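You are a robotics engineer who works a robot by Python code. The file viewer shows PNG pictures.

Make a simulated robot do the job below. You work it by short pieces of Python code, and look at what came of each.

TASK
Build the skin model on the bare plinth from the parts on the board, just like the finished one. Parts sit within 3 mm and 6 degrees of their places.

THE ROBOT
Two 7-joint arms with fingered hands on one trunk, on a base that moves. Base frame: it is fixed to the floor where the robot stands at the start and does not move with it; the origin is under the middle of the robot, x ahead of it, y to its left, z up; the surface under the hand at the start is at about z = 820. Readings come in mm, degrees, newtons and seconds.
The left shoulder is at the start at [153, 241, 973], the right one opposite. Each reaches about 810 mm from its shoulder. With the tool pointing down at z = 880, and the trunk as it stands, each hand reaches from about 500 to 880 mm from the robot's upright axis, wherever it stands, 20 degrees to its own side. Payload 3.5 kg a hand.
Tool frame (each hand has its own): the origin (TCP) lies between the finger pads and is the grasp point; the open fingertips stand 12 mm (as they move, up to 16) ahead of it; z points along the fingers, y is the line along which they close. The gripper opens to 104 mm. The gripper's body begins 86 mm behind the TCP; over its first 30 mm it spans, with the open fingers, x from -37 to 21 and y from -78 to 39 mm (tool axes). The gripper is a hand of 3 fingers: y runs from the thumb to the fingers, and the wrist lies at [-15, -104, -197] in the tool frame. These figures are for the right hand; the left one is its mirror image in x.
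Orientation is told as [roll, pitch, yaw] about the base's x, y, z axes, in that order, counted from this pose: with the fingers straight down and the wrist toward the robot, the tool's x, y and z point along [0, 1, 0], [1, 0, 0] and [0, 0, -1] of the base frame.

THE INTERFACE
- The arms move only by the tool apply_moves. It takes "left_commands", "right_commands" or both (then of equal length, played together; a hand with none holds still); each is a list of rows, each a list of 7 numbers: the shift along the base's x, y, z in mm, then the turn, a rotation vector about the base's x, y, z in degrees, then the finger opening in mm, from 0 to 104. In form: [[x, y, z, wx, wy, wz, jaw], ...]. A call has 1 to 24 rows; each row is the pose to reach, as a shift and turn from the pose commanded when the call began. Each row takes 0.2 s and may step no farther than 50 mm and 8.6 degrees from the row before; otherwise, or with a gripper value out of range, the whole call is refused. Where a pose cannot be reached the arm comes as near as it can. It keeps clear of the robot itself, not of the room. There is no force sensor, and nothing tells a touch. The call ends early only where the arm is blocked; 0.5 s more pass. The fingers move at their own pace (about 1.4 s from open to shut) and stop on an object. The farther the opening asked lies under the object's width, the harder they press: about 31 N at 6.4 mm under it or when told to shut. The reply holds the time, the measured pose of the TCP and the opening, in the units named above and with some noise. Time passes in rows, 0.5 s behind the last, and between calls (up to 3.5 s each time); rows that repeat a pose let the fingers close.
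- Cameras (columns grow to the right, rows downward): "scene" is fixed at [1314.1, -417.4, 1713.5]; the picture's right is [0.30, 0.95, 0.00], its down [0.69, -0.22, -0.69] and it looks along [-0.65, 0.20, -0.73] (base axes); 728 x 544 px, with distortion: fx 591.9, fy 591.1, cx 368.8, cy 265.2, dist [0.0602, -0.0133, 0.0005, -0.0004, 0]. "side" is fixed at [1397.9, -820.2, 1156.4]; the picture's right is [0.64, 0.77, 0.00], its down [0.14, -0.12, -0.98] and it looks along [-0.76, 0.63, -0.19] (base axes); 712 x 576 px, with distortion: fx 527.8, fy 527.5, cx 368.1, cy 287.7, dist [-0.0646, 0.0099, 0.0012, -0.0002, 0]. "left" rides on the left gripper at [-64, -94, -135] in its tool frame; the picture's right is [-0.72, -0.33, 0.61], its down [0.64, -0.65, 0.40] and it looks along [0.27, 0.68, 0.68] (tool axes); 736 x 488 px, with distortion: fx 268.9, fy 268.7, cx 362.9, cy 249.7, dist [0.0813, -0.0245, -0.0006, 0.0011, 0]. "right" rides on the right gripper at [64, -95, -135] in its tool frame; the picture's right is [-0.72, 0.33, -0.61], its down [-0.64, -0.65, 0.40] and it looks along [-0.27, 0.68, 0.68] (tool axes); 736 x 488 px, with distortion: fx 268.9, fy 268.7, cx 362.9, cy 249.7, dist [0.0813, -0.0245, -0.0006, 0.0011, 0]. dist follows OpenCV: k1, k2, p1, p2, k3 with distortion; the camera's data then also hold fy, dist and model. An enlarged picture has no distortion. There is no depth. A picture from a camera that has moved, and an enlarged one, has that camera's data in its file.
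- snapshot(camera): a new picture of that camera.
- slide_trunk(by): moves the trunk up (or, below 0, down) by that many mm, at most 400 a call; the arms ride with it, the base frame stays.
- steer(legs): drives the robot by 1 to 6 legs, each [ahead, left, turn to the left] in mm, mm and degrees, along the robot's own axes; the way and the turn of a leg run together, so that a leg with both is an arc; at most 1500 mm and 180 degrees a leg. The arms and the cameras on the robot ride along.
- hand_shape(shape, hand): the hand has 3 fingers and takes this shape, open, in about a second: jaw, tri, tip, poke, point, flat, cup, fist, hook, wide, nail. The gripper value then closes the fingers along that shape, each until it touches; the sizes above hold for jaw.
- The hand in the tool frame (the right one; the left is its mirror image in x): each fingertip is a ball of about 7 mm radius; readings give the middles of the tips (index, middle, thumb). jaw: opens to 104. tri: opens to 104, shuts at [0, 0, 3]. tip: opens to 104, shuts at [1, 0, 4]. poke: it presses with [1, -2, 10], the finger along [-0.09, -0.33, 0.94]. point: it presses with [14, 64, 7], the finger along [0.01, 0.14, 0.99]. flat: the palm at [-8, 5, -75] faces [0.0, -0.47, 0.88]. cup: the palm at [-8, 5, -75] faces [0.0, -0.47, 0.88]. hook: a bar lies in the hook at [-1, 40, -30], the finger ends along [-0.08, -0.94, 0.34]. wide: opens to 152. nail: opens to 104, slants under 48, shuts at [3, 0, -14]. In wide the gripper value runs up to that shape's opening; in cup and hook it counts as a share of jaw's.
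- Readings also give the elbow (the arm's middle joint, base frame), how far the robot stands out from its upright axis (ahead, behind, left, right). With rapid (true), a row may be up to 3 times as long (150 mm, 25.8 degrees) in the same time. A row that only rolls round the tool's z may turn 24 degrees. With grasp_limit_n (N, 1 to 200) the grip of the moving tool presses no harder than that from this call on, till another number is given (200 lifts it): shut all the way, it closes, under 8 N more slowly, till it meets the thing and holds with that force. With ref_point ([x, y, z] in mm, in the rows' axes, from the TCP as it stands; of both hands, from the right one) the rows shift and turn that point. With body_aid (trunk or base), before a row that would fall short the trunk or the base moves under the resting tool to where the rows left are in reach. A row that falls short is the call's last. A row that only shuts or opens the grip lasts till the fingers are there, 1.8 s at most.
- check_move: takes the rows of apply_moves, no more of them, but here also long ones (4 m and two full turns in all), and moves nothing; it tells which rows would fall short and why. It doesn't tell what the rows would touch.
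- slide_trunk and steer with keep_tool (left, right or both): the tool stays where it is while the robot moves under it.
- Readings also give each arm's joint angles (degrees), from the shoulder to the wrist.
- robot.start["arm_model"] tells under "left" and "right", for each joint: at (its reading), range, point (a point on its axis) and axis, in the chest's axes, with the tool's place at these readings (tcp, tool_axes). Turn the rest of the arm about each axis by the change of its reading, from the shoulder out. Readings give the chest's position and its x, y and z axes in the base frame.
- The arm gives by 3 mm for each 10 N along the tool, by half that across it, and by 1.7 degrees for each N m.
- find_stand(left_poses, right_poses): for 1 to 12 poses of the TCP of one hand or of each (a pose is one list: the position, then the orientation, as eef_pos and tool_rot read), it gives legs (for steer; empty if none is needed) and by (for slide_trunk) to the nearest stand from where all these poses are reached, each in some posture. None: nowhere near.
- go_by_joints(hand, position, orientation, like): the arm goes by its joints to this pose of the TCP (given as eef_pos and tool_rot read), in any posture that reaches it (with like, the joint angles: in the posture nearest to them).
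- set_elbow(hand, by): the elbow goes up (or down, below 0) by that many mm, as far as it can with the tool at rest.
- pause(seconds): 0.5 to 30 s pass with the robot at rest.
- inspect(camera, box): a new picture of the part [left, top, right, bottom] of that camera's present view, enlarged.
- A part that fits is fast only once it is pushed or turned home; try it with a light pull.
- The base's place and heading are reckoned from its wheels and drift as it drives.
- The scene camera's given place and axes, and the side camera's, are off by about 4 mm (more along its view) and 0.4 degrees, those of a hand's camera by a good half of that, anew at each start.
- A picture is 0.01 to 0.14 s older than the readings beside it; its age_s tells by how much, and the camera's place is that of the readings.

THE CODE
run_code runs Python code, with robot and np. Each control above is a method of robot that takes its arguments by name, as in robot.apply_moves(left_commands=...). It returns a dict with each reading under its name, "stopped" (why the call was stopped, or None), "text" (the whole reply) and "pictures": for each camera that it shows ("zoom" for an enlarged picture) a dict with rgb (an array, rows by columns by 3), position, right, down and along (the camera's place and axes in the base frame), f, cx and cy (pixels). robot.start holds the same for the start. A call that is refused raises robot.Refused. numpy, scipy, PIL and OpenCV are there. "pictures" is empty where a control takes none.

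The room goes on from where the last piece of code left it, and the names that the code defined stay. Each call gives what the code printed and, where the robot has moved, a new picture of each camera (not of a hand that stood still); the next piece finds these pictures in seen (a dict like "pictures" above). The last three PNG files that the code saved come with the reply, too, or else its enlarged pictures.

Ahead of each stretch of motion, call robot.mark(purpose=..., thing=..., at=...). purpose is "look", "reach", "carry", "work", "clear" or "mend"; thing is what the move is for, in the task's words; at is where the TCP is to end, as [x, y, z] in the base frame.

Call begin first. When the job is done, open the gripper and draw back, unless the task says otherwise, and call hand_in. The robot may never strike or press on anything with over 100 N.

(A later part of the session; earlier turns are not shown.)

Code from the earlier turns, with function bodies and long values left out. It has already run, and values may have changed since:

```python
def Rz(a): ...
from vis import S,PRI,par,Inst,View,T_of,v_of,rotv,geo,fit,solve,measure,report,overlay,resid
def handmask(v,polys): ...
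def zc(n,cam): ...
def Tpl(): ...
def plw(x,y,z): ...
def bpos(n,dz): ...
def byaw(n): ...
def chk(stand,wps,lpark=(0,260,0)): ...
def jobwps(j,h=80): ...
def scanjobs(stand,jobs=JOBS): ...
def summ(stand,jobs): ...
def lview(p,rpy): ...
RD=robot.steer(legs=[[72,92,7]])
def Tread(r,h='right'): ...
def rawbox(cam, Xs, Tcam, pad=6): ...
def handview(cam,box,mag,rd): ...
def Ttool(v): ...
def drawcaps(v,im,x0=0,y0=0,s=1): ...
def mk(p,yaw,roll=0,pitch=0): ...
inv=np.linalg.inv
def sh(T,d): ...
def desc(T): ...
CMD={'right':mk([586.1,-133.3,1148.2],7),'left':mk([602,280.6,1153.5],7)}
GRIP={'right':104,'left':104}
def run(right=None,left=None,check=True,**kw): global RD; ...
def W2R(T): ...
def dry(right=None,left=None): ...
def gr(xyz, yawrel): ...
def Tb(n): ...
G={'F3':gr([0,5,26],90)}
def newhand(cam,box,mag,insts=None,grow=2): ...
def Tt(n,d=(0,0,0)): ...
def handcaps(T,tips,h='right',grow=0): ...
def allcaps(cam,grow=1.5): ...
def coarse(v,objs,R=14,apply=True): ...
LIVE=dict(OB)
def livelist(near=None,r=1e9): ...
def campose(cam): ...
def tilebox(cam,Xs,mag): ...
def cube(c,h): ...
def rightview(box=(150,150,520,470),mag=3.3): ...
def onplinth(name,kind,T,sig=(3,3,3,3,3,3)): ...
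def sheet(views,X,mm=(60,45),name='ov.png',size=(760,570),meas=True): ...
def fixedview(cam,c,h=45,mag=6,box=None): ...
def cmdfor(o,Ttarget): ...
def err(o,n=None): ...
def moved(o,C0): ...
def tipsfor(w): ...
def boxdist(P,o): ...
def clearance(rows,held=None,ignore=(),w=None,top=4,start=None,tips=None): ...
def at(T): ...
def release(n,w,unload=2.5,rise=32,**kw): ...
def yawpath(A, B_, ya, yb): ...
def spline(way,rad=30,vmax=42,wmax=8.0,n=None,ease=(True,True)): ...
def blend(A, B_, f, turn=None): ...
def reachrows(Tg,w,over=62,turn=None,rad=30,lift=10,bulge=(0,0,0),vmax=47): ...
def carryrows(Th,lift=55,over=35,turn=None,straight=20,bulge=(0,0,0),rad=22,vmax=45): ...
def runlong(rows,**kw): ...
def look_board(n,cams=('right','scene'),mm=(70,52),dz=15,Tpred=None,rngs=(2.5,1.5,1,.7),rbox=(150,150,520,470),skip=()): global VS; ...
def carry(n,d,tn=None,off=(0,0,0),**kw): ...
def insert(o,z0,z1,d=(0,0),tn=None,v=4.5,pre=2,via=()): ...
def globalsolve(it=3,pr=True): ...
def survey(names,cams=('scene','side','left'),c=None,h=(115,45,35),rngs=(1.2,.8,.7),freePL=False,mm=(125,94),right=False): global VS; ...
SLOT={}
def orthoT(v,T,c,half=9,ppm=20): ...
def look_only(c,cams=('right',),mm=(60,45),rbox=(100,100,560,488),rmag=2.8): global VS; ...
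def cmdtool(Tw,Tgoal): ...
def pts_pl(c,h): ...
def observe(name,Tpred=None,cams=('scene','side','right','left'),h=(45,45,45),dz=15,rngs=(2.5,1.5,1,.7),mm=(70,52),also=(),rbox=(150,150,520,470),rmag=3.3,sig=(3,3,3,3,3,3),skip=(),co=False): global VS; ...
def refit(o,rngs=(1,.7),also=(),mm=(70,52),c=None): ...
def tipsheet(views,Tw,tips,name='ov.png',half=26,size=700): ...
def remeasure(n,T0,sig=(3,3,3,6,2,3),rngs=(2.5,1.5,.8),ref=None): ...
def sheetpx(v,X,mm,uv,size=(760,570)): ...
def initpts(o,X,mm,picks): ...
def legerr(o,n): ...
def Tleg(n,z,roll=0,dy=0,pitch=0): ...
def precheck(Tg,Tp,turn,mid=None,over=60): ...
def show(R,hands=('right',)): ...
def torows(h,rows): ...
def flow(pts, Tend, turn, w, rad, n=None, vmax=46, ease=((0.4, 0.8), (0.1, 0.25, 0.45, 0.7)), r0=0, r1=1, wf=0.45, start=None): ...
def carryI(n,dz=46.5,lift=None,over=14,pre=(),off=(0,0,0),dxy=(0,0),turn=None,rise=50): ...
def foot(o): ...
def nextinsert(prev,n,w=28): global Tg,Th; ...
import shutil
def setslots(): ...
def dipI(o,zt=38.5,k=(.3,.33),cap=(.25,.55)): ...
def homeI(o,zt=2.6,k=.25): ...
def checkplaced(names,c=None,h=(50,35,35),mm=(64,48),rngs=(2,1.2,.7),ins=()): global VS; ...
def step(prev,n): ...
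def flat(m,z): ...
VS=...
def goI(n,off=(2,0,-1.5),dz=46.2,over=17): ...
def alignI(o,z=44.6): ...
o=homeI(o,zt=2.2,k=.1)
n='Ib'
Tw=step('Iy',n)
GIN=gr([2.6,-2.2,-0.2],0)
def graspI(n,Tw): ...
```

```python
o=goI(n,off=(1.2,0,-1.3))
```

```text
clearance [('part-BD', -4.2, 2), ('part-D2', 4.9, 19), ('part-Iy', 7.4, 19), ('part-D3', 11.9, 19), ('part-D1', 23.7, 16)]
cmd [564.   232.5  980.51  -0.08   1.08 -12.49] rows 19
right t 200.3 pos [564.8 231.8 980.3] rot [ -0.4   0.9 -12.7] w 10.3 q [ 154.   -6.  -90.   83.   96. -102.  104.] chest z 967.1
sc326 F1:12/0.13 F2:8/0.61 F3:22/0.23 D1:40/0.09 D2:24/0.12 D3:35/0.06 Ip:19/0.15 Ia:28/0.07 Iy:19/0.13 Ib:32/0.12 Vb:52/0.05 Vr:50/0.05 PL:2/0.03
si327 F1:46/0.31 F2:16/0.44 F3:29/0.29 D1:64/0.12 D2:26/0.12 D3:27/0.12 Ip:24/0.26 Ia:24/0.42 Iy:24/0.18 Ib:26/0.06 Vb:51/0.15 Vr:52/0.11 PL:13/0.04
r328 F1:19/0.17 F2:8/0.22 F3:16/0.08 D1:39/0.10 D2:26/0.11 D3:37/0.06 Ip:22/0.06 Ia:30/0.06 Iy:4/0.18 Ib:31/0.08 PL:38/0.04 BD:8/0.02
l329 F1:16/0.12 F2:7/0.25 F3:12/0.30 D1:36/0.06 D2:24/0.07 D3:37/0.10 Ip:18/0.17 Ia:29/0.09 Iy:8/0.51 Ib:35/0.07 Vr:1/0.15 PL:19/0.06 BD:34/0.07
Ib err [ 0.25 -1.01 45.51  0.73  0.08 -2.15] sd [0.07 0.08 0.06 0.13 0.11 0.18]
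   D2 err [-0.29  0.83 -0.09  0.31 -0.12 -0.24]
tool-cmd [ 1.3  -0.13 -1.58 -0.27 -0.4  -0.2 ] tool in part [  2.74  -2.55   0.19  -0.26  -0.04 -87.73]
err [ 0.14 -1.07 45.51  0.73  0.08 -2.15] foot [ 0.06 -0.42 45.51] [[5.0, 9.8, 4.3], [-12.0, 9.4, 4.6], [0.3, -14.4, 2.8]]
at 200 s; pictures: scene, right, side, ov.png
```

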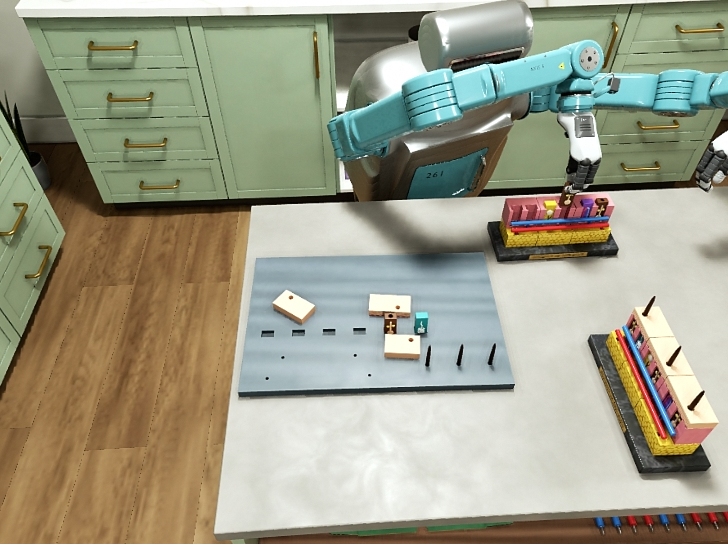

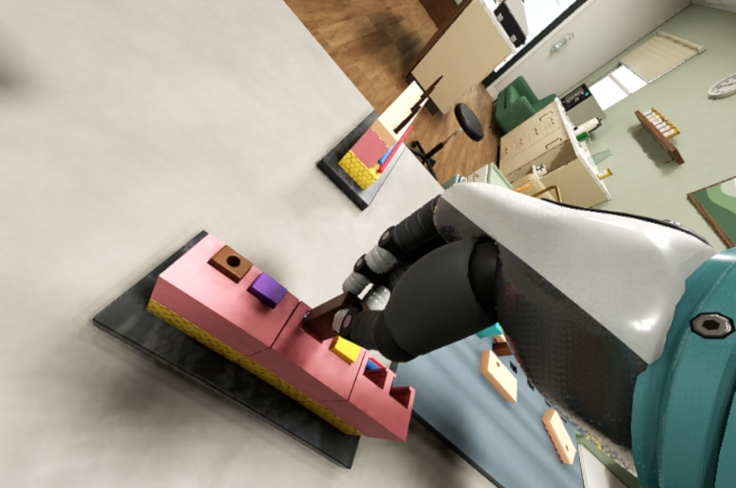

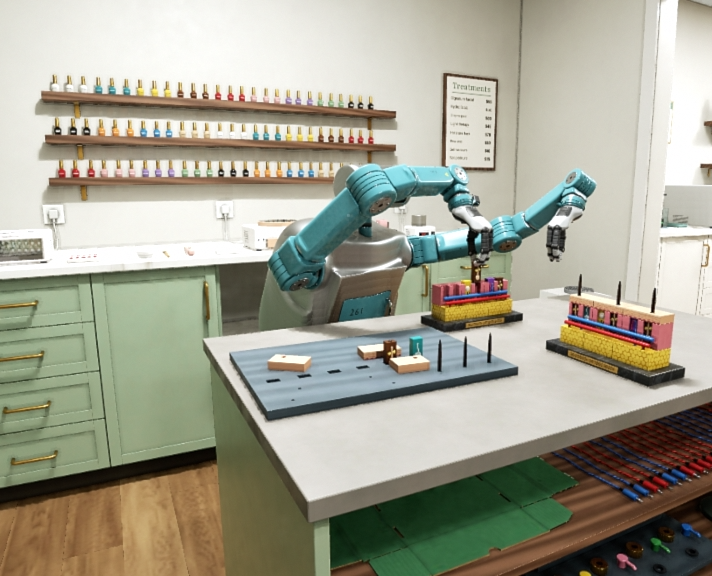

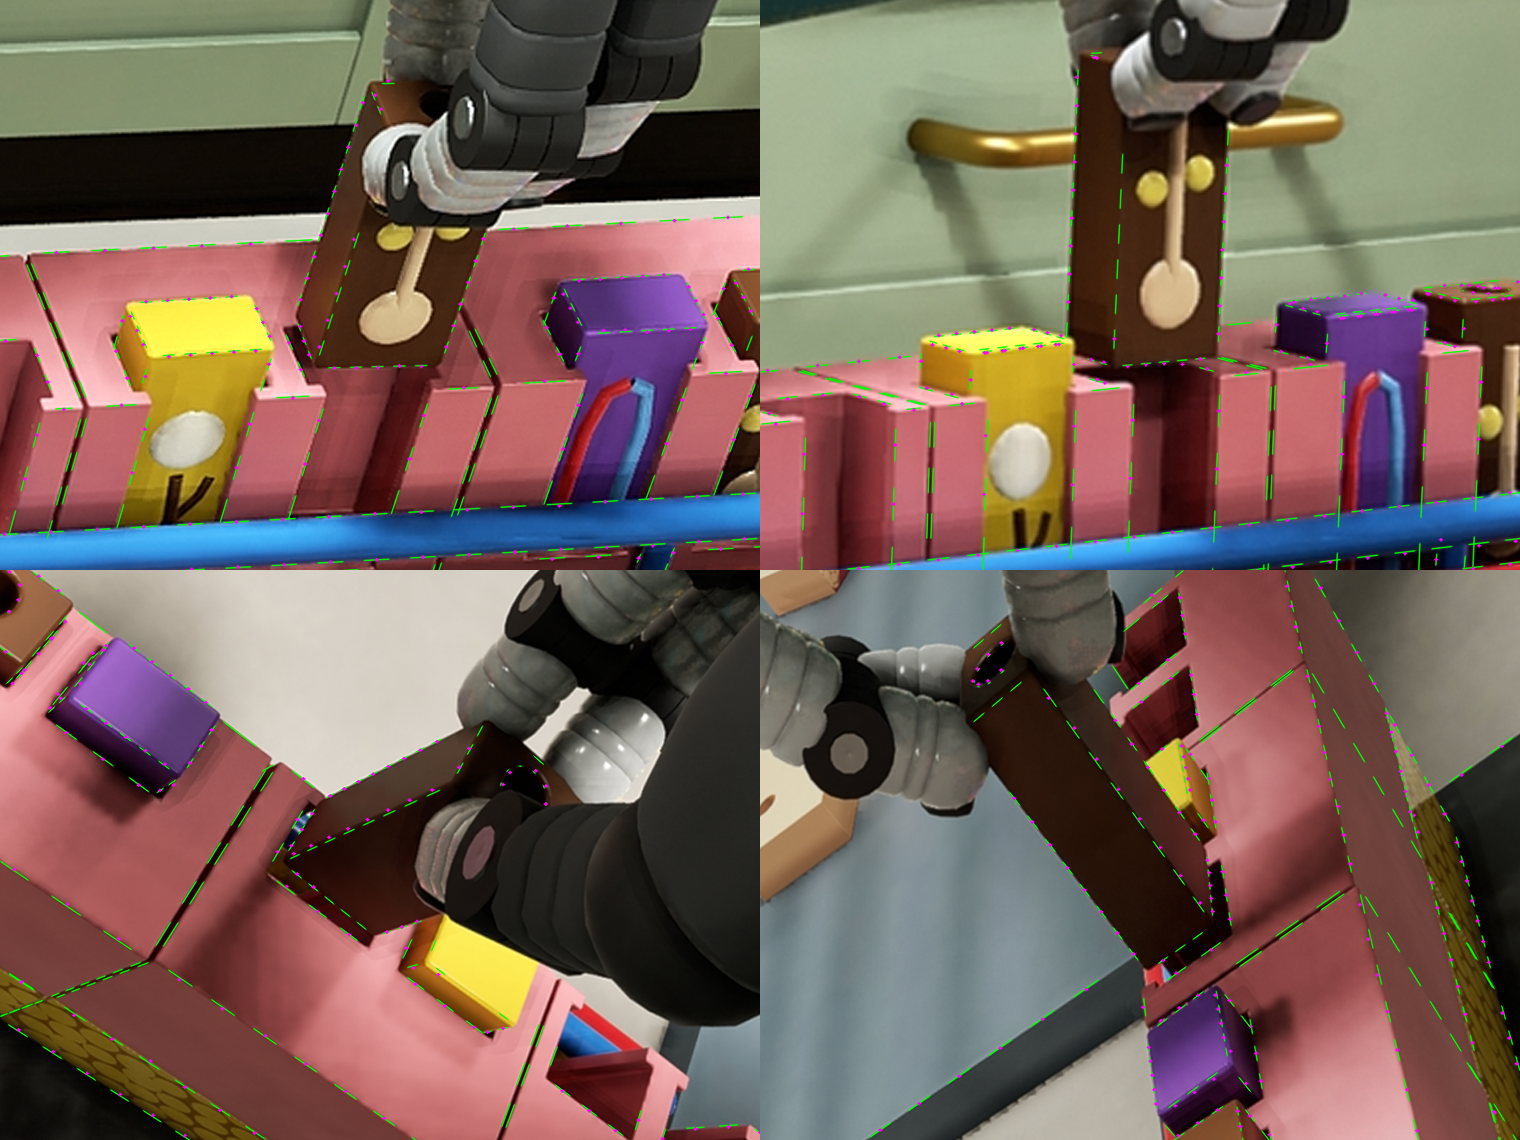

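```python
def dipI(o,zt=37.5,d=None):
    n=o.name; e=foot(o); d=d or (-.4,np.clip(.33*e[1],-.55,.55))
    C0=CMD['right'].copy(); Ta=cmdfor(o,Tt(SLOT[n],(d[0],d[1],44.3))); Tz=cmdfor(o,Tt(SLOT[n],(d[0],d[1],zt)))
    run([(Ta,0),(blend(Ta,Tz,.2),0),(blend(Ta,Tz,.55),0),(Tz,0)])
    o=observe(n,Tpred=moved(o,C0),dz=-35,h=(45,45,55),rngs=(2,1.2,.7),mm=(64,48),also=('D'+SLOT[n][1],)); setslots(); print('foot',foot(o)); return o
o=dipI(o,d=(-.4,-.25))
```

```text
cmd [562.98 232.23 972.52  -0.01   0.35 -10.34] rows 4
right t 201.3 pos [563.6 231.3 971.1] rot [ -0.1   0.3 -10.2] w 10.3 q [ 154.   -5.  -90.   86.   95. -100.  104.] chest z 967.1
sc331 F1:12/0.11 F2:9/0.57 F3:24/0.22 D1:40/0.09 D2:24/0.09 D3:32/0.06 Ip:19/0.13 Ia:29/0.06 Iy:19/0.13 Ib:25/0.11 Vb:52/0.06 Vr:50/0.06 PL:3/0.04
si332 F1:46/0.31 F2:16/0.42 F3:30/0.31 D1:64/0.11 D2:25/0.14 D3:28/0.09 Ip:24/0.20 Ia:24/0.36 Iy:24/0.17 Ib:22/0.09 Vb:51/0.14 Vr:52/0.12 PL:19/0.14
r333 F1:19/0.15 F2:11/0.18 F3:20/0.08 D1:38/0.09 D2:23/0.09 D3:37/0.05 Ip:23/0.05 Ia:36/0.08 Iy:1/0.03 Ib:26/0.21 PL:36/0.07 BD:6/0.07
l334 F1:16/0.12 F2:7/0.27 F3:12/0.26 D1:30/0.07 D2:24/0.08 D3:38/0.12 Ip:18/0.19 Ia:30/0.09 Iy:8/0.53 Ib:31/0.08 Vr:1/0.14 PL:20/0.07 BD:24/0.13
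Ib err [-0.71 -0.2  38.67  0.24 -0.32  0.21] sd [0.07 0.08 0.06 0.15 0.12 0.2 ]
   D2 err [-0.39  0.7  -0.13  0.17 -0.02 -0.32]
tool-cmd [ 1.28 -0.33 -0.72 -0.1  -0.2   0.1 ] tool in part [  2.78  -2.61  -0.15  -0.42  -0.06 -87.64]
foot [-0.39  0.05 38.67]
at 201 s; pictures: scene, right, side, ov.png
```

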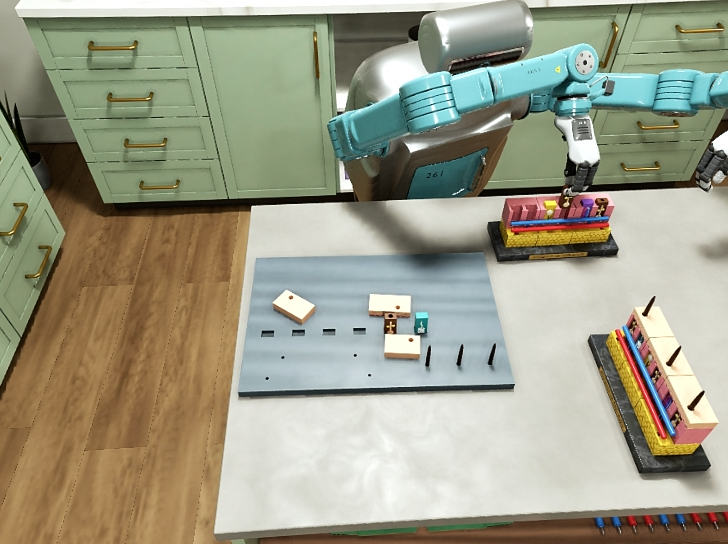

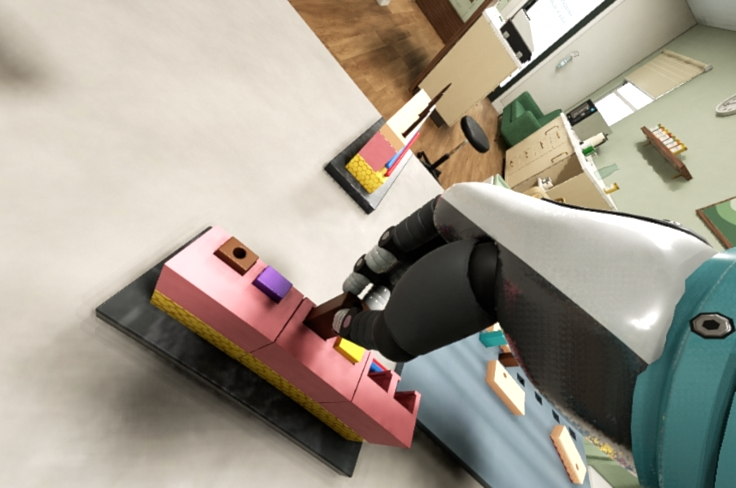

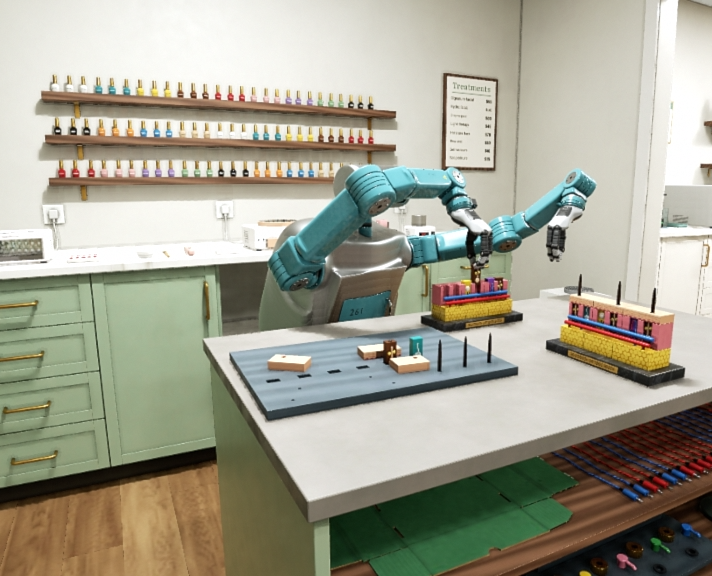

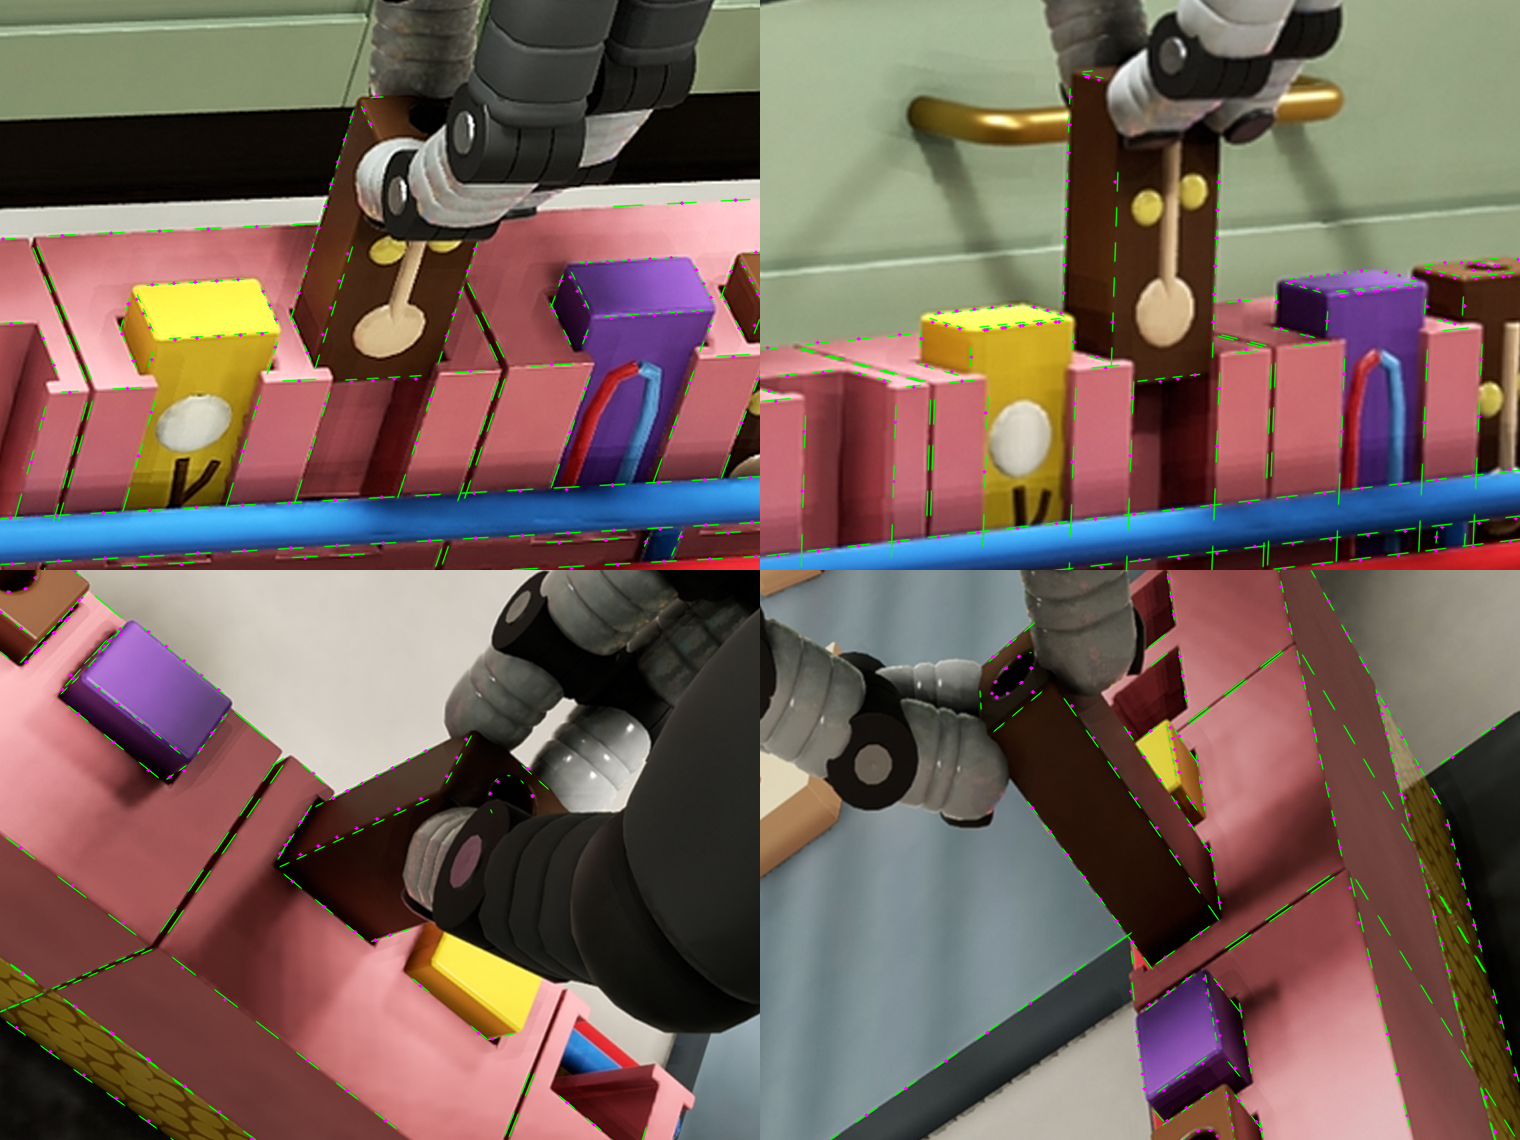

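```python
def homeI(o,zt=2.6,d=(0,-.45)):
    n=o.name; C0=CMD['right'].copy(); Tz=cmdfor(o,Tt(SLOT[n],(d[0],d[1],zt))); Ta=blend(C0,Tz,.6); Ta[2,3]=C0[2,3]-2.5
    run([(Ta,0)]+spline([(Ta,0),(Tz,0)],vmax=9,ease=((.6,),(.3,.64))))
    o=observe(n,Tpred=Tt(SLOT[n],(0,0,zt)),dz=-15,h=(45,45,45),rngs=(2.5,1.5,.8),mm=(64,48),also=('D'+SLOT[n][1],),sig=(1,1,3,.7,.7,1.5)); setslots(); print(RD['right_fingertips']); return o
o=homeI(o); shutil.copy('ov.png','ov0.png')
e=err(o,SLOT[n]); gz=desc(inv(o.T())@Ttool(VS[2]))[2]
if e[2]<3.8 and abs(gz)<1.5:
    n='Ic'; Tw=step('Ib',n)
```

```text
cmd [563.42 232.81 936.45  -0.33   0.13 -10.55] rows 7
right t 203.3 pos [563.8 232.6 935.6] rot [  0.    0.3 -10.3] w 10.4 q [152.  -5. -93.  90.  94. -97. 109.] chest z 963.2
sc336 F1:25/0.14 F2:16/0.32 F3:24/0.23 D1:52/0.11 D2:23/0.07 D3:28/0.06 Ip:7/0.10 Ia:29/0.06 Iy:21/0.37 Ib:5/0.29 Vb:52/0.04 Vr:50/0.04 PL:4/0.03
si337 F1:46/0.32 F2:16/0.44 F3:30/0.33 D1:69/0.11 D2:23/0.13 D3:26/0.14 Ip:15/0.20 Ia:24/0.38 Iy:30/0.28 Ib:2/0.98 Vb:51/0.17 Vr:52/0.09 PL:28/0.27 BD:4/0.21
r338 F1:20/0.08 F2:13/0.13 F3:20/0.11 D1:39/0.09 D2:18/0.14 D3:37/0.08 Ip:22/0.08 Ia:30/0.11 Ib:7/0.07 PL:31/0.08 BD:5/0.15
l339 F1:16/0.09 F2:10/0.17 F3:12/0.23 D1:20/0.10 D2:16/0.09 D3:38/0.08 Ip:19/0.21 Ia:30/0.10 Iy:8/0.33 Ib:10/0.27 Vb:1/0.09 Vr:2/0.16 PL:30/0.09 BD:9/0.10
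Ib err [ 1.33  0.89  2.7  -0.15  0.75 -0.66] sd [0.11 0.13 0.14 0.67 0.54 1.17]
   D2 err [ 0.23  0.6  -0.2   0.17  0.    0.58]
tool-cmd [ 0.35  1.02 -1.09  0.22  0.05  0.22] tool in part [  2.61  -2.71  -0.59   0.66   0.31 -86.85]
[[5.0, 9.8, 4.3], [-11.8, 10.4, 3.8], [0.3, -14.4, 2.8]]
cmd [563.42 232.81 952.45  -0.33   0.13 -10.55] rows 3
right t 205.2 pos [563.7 233.8 949. ] rot [ -0.2   0.2 -10.2] w 27.9 q [153.  -5. -92.  88.  95. -98. 107.] chest z 963.1
clearance [('hand-Ic', 8.2, 12), ('hand-Ib', 13.2, 1), ('hand-Iy', 15.1, 2), ('hand-D2', 19.6, 1)]
cmd [ 696.51 -180.14  893.15   -0.12   -0.09  -15.06] rows 12
right t 208.1 pos [ 696.4 -178.9  890.6] rot [  0.1   0.  -14.9] w 27.9 q [ 147.   67. -104.  114.   74.  -86.   68.] chest z 966.4
sc343 F1:26/0.13 F2:16/0.50 F3:24/0.21 D1:53/0.09 D2:33/0.05 D3:36/0.05 Ip:19/0.10 Ia:29/0.06 Iy:20/0.35 Ib:29/0.07 Vb:52/0.06 Vr:50/0.03 PL:5/0.04
si344 F1:46/0.32 F2:16/0.52 F3:30/0.30 D1:67/0.13 D2:29/0.12 D3:28/0.11 Ip:24/0.18 Ia:24/0.40 Iy:29/0.20 Ib:21/0.24 Vb:51/0.14 Vr:52/0.10 PL:29/0.33 BD:4/0.18
l345 F1:16/0.17 F2:10/0.13 F3:12/0.21 D1:41/0.08 D2:26/0.04 D3:37/0.08 Ip:19/0.15 Ia:30/0.09 Iy:16/0.29 Ib:29/0.13 Vr:2/0.10 PL:30/0.05 BD:15/0.11
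Ib [ 0.44  0.62 -0.49  0.68  0.28  1.4 ]
D2 [ 0.17  0.48 -0.13 -0.19  0.1   0.69]
coarse (array([-2., -6.]), np.float64(3.127954979187627))
r346 E1:34/0.04 E2:11/0.10 E3:55/0.04 Ic:25/0.13 It:40/0.12 H1:17/0.03 H2:18/0.10 H3:7/0.09 BD:18/0.03
sc347 E1:55/0.04 E3:19/0.07 Ic:2/0.40 It:39/0.04 H1:16/0.06
noise [ 0.74  1.51 -0.48 -0.03  0.03  0.03] tool-cmd [ 0.12  1.9  -1.94  0.24  0.04  0.12]
tool in part [  4.44  -1.84  10.87   0.24   0.04 -89.88]
at 208 s; pictures: scene, right, side, ov0.png, ov1.png, ov.png
```

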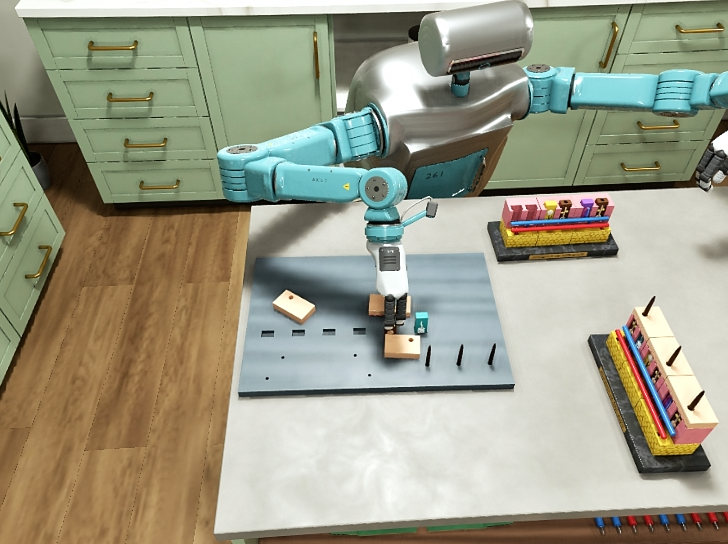

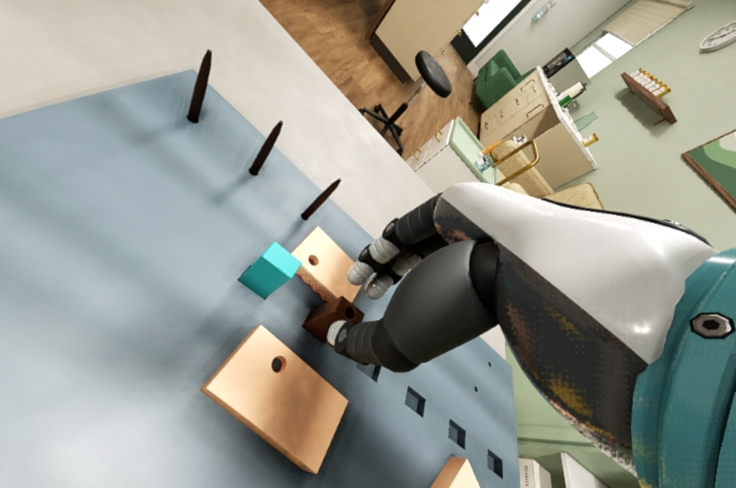

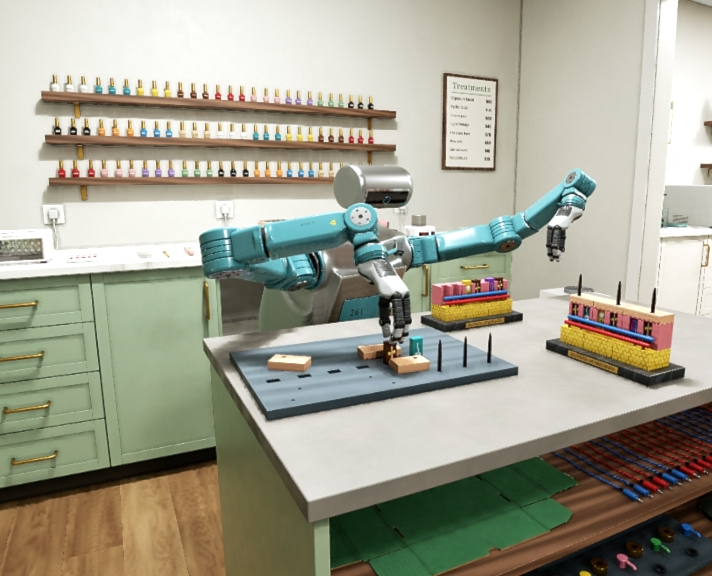

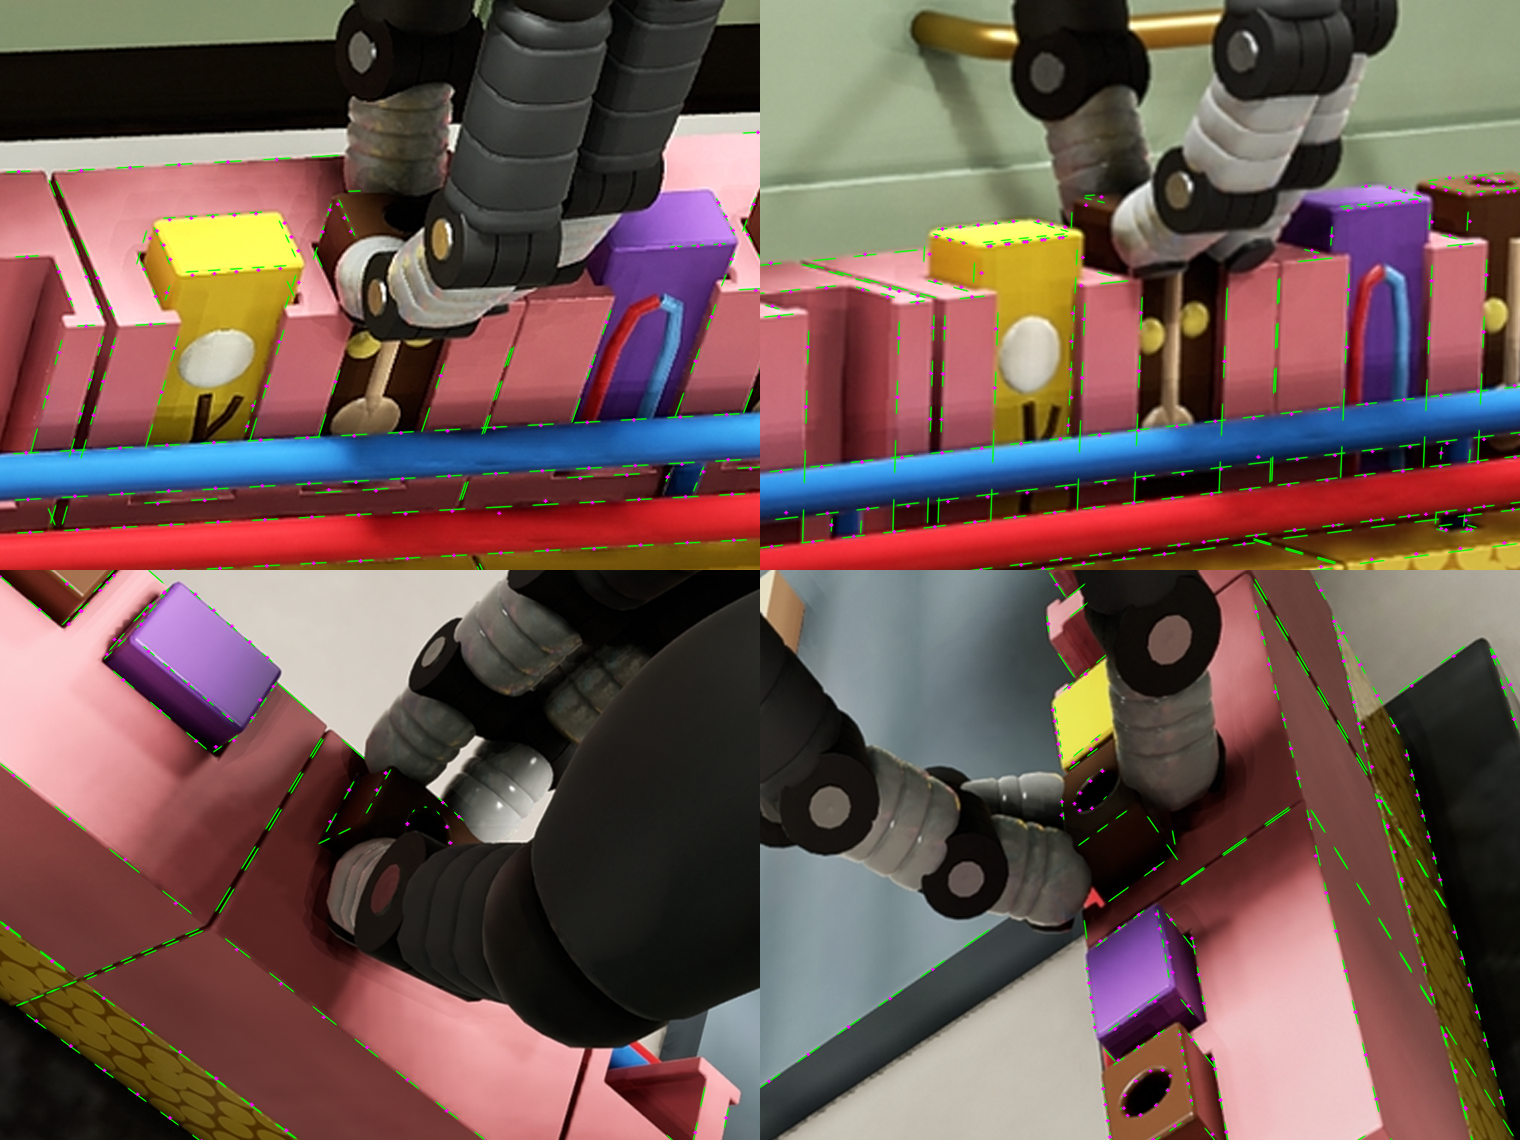

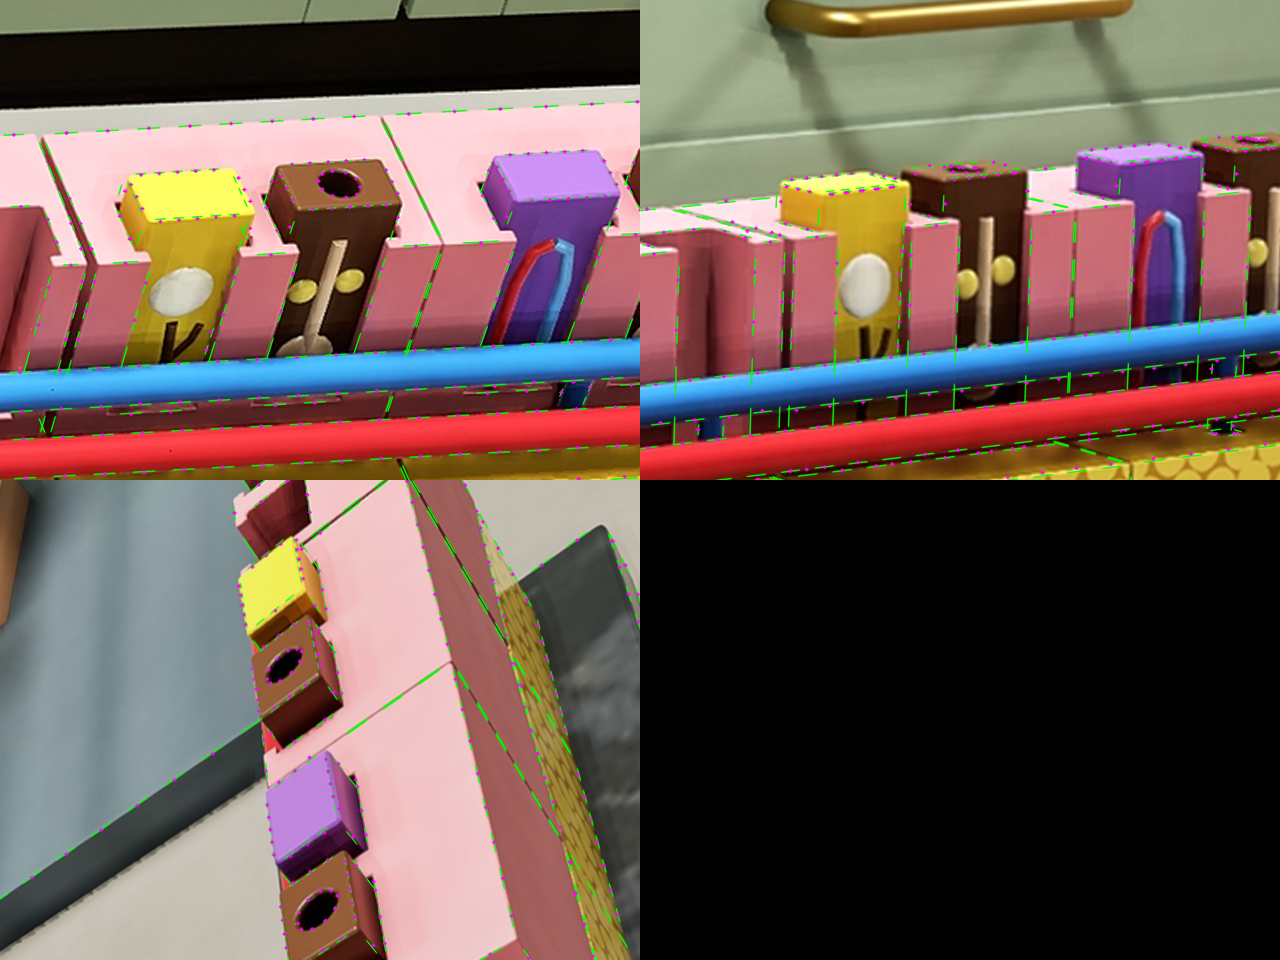

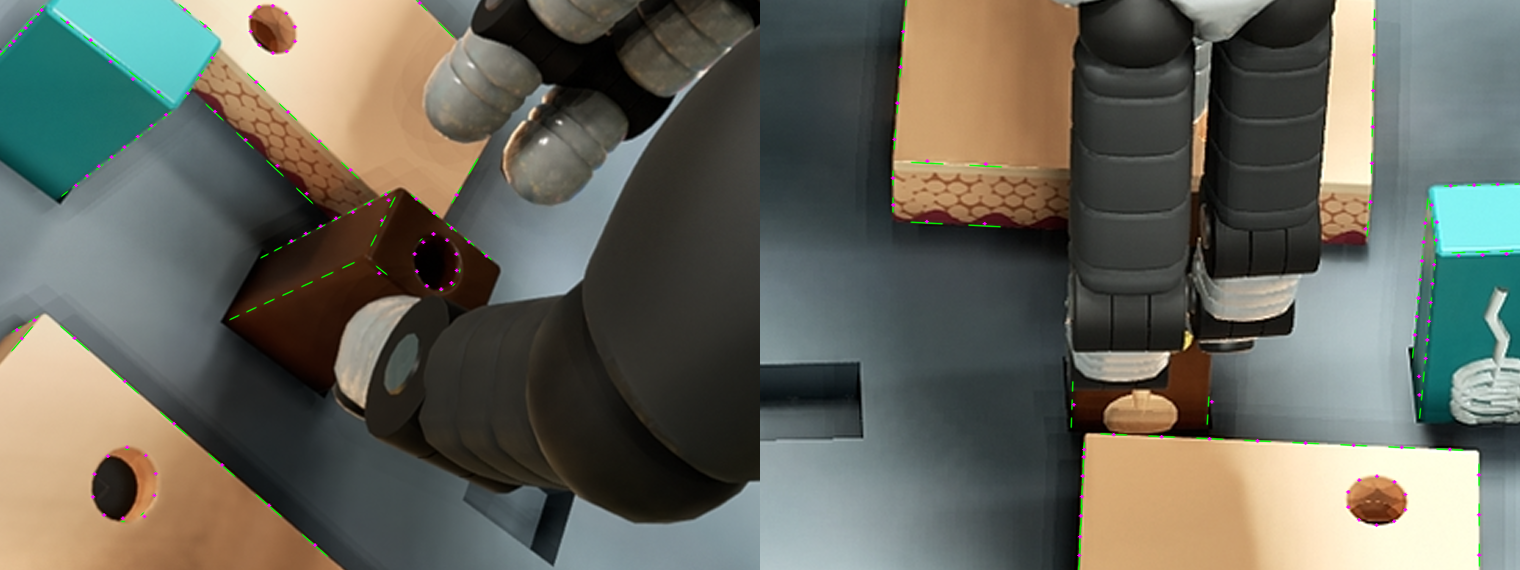

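```python
GIN=gr([2.6,-2.6,-0.3],0); graspI(n,Tw)
```

```text
cmd [ 696.68 -181.6   882.     -0.37   -0.14  -15.19] rows 4
right t 210.4 pos [ 696.2 -180.5  881.6] rot [ -0.4  -0.1 -14.9] w 7.4 q [ 146.   67. -105.  115.   73.  -85.   68.] chest z 966.4
[[5.5, 9.4, 4.5], [-10.8, 10.4, 3.7], [-0.1, -14.4, 2.4]]
r349 E1:32/0.05 E2:4/0.07 E3:50/0.04 Ic:15/0.19 It:40/0.12 H1:17/0.07 H2:5/0.04 BD:12/0.03
sc350 E1:55/0.04 E3:19/0.06 Ic:3/0.74 It:40/0.05 H1:16/0.06
si351 E1:53/0.16 E3:29/0.07 Ic:17/0.08 It:35/0.13 H1:14/0.04 PL:14/0.28 BD:24/0.12
Ic moved [-0.41  0.53  0.47 -0.71 -0.18 -0.07]
tool-cmd [-0.25  1.37 -0.69 -0.02  0.08  0.24] tool in part [  2.91  -2.68   0.44  -0.44   0.74 -89.81]
r349 E1:32/0.05 E2:4/0.07 E3:50/0.05 It:40/0.13 H1:17/0.07 H2:5/0.04 BD:12/0.03 Ic:16/0.18
sc350 E1:55/0.04 E3:19/0.06 It:40/0.04 H1:16/0.06 Ic:3/0.75
si351 E1:53/0.15 E3:30/0.07 It:35/0.13 H1:14/0.03 PL:14/0.28 BD:24/0.11 Ic:18/0.09
Ic [-0.11  1.24  0.27 -1.72  0.19 -0.36] [0.12 0.12 0.11 0.4  0.39 0.74]
G [  2.63  -3.4    0.58  -0.08   1.75 -89.53]
at 210 s; pictures: scene, right, side, ov.png
```

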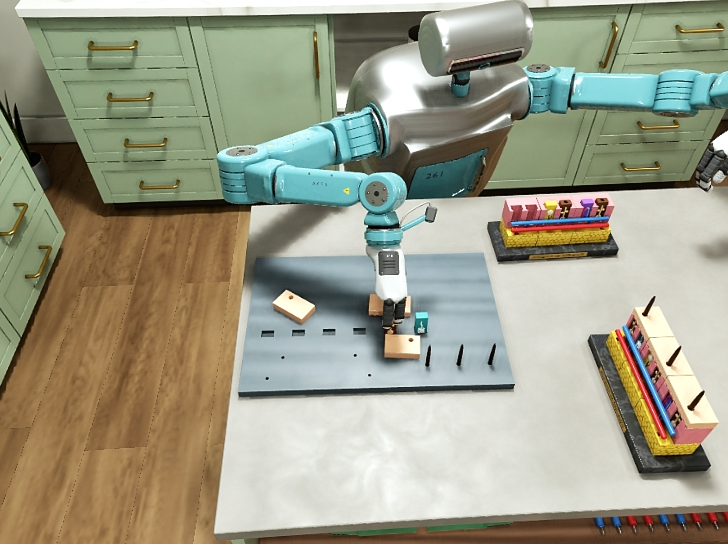

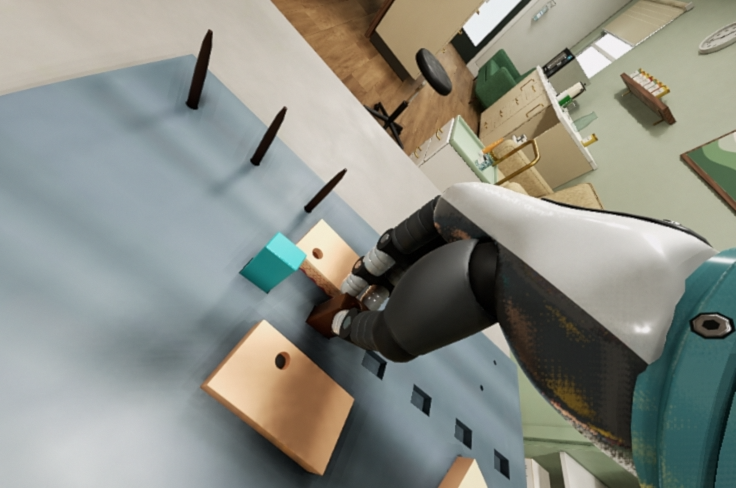

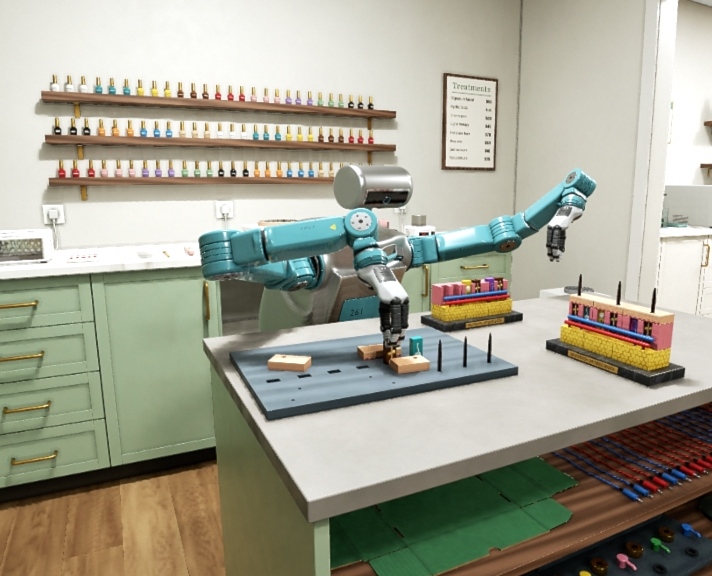

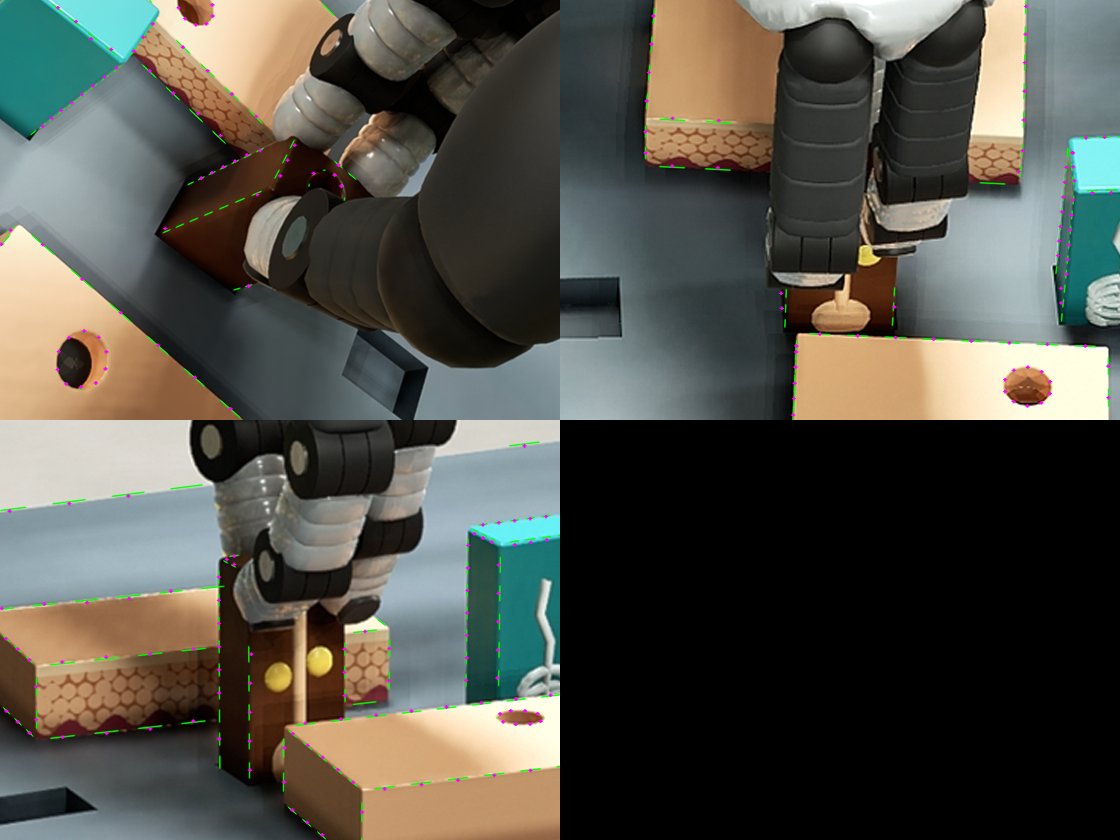

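```python
def goI(n,off=(1.2,0,-1.3),dz=46.2,over=17):
    C=CMD['right']; d=-.6*(LIVE[n].T()[:3,3]-Tb(n)[:3,3]); d[2]=0
    pre=[(sh(C,d+[0,0,z]),0) for z in (2,6.5,14)]
    Gm=G[n].copy(); G[n]=gr([desc(Gm)[0],-2.7,desc(Gm)[2]],2.3)
    rows,cl=carryI(n,dz=dz,pre=pre,off=off,over=over,rise=58)
    bad=[c for c in cl if c[1][0]<2.5 and c[0]!='part-BD']
    if bad: raise RuntimeError(bad)
    runlong(rows)
    o=observe(n,Tpred=Tt(SLOT[n],(0,0,dz)),dz=-40,h=(45,45,55),rngs=(3,2,1.2,.7),mm=(64,48),also=('D'+SLOT[n][1],)); setslots()
    print('err',err(o,SLOT[n]),'foot',foot(o),RD['right_fingertips']); return o
o=goI(n)
```

```text
clearance [('part-BD', -3.8, 2), ('part-D1', 4.8, 16), ('part-E1', 12.0, 2), ('hand-E1', 19.2, 1), ('part-E3', 25.8, 3)]
cmd [541.15 138.13 981.38  -0.02  -0.01 -10.52] rows 16
right t 214.1 pos [541.  139.9 980.6] rot [  0.2   0.2 -10.5] w 8.1 q [ 159.   12.  -90.  107.  101. -100.  109.] chest z 966.7
sc354 F1:27/0.14 F2:14/0.39 F3:3/0.17 D1:58/0.09 D2:33/0.06 D3:2/0.02 Iy:21/0.32 Ib:29/0.07 Ic:32/0.11 Vb:36/0.05 Vr:35/0.04 PL:9/0.03
si355 F1:46/0.32 F2:16/0.52 F3:14/0.41 D1:64/0.11 D2:29/0.13 D3:21/0.13 Ip:24/0.18 Ia:24/0.33 Iy:30/0.27 Ib:21/0.24 Ic:32/0.08 Vb:48/0.16 Vr:46/0.07 PL:9/0.33
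r356 F1:20/0.06 F2:11/0.17 D1:42/0.07 D2:24/0.06 D3:3/0.12 Ip:10/0.04 Iy:20/0.26 Ib:32/0.12 Ic:35/0.12 Vb:6/0.24 Vr:2/0.26 PL:23/0.10 BD:14/0.06
l357 F1:16/0.12 F2:7/0.18 D1:35/0.10 D2:25/0.04 D3:8/0.03 Ip:15/0.16 Iy:16/0.29 Ib:29/0.14 Ic:41/0.08 Vr:1/0.05 PL:13/0.12 BD:30/0.14
Ic err [ 0.82  1.42 46.43  0.57 -0.09  4.12] sd [0.07 0.07 0.05 0.1  0.11 0.14]
   D1 err [-0.69  0.46 -0.1   0.01  0.01 -0.59]
tool-cmd [ 0.54  1.75 -0.44  0.1   0.08 -0.09] tool in part [  3.14  -3.31   1.24  -0.01  -0.49 -91.92]
err [ 0.88  1.45 46.43  0.57 -0.09  4.12] foot [ 0.96  1.97 46.43] [[6.4, 8.9, 3.8], [-11.9, 9.5, 4.1], [-1.2, -14.2, 3.4]]
at 214 s; pictures: scene, right, side, ov.png
```

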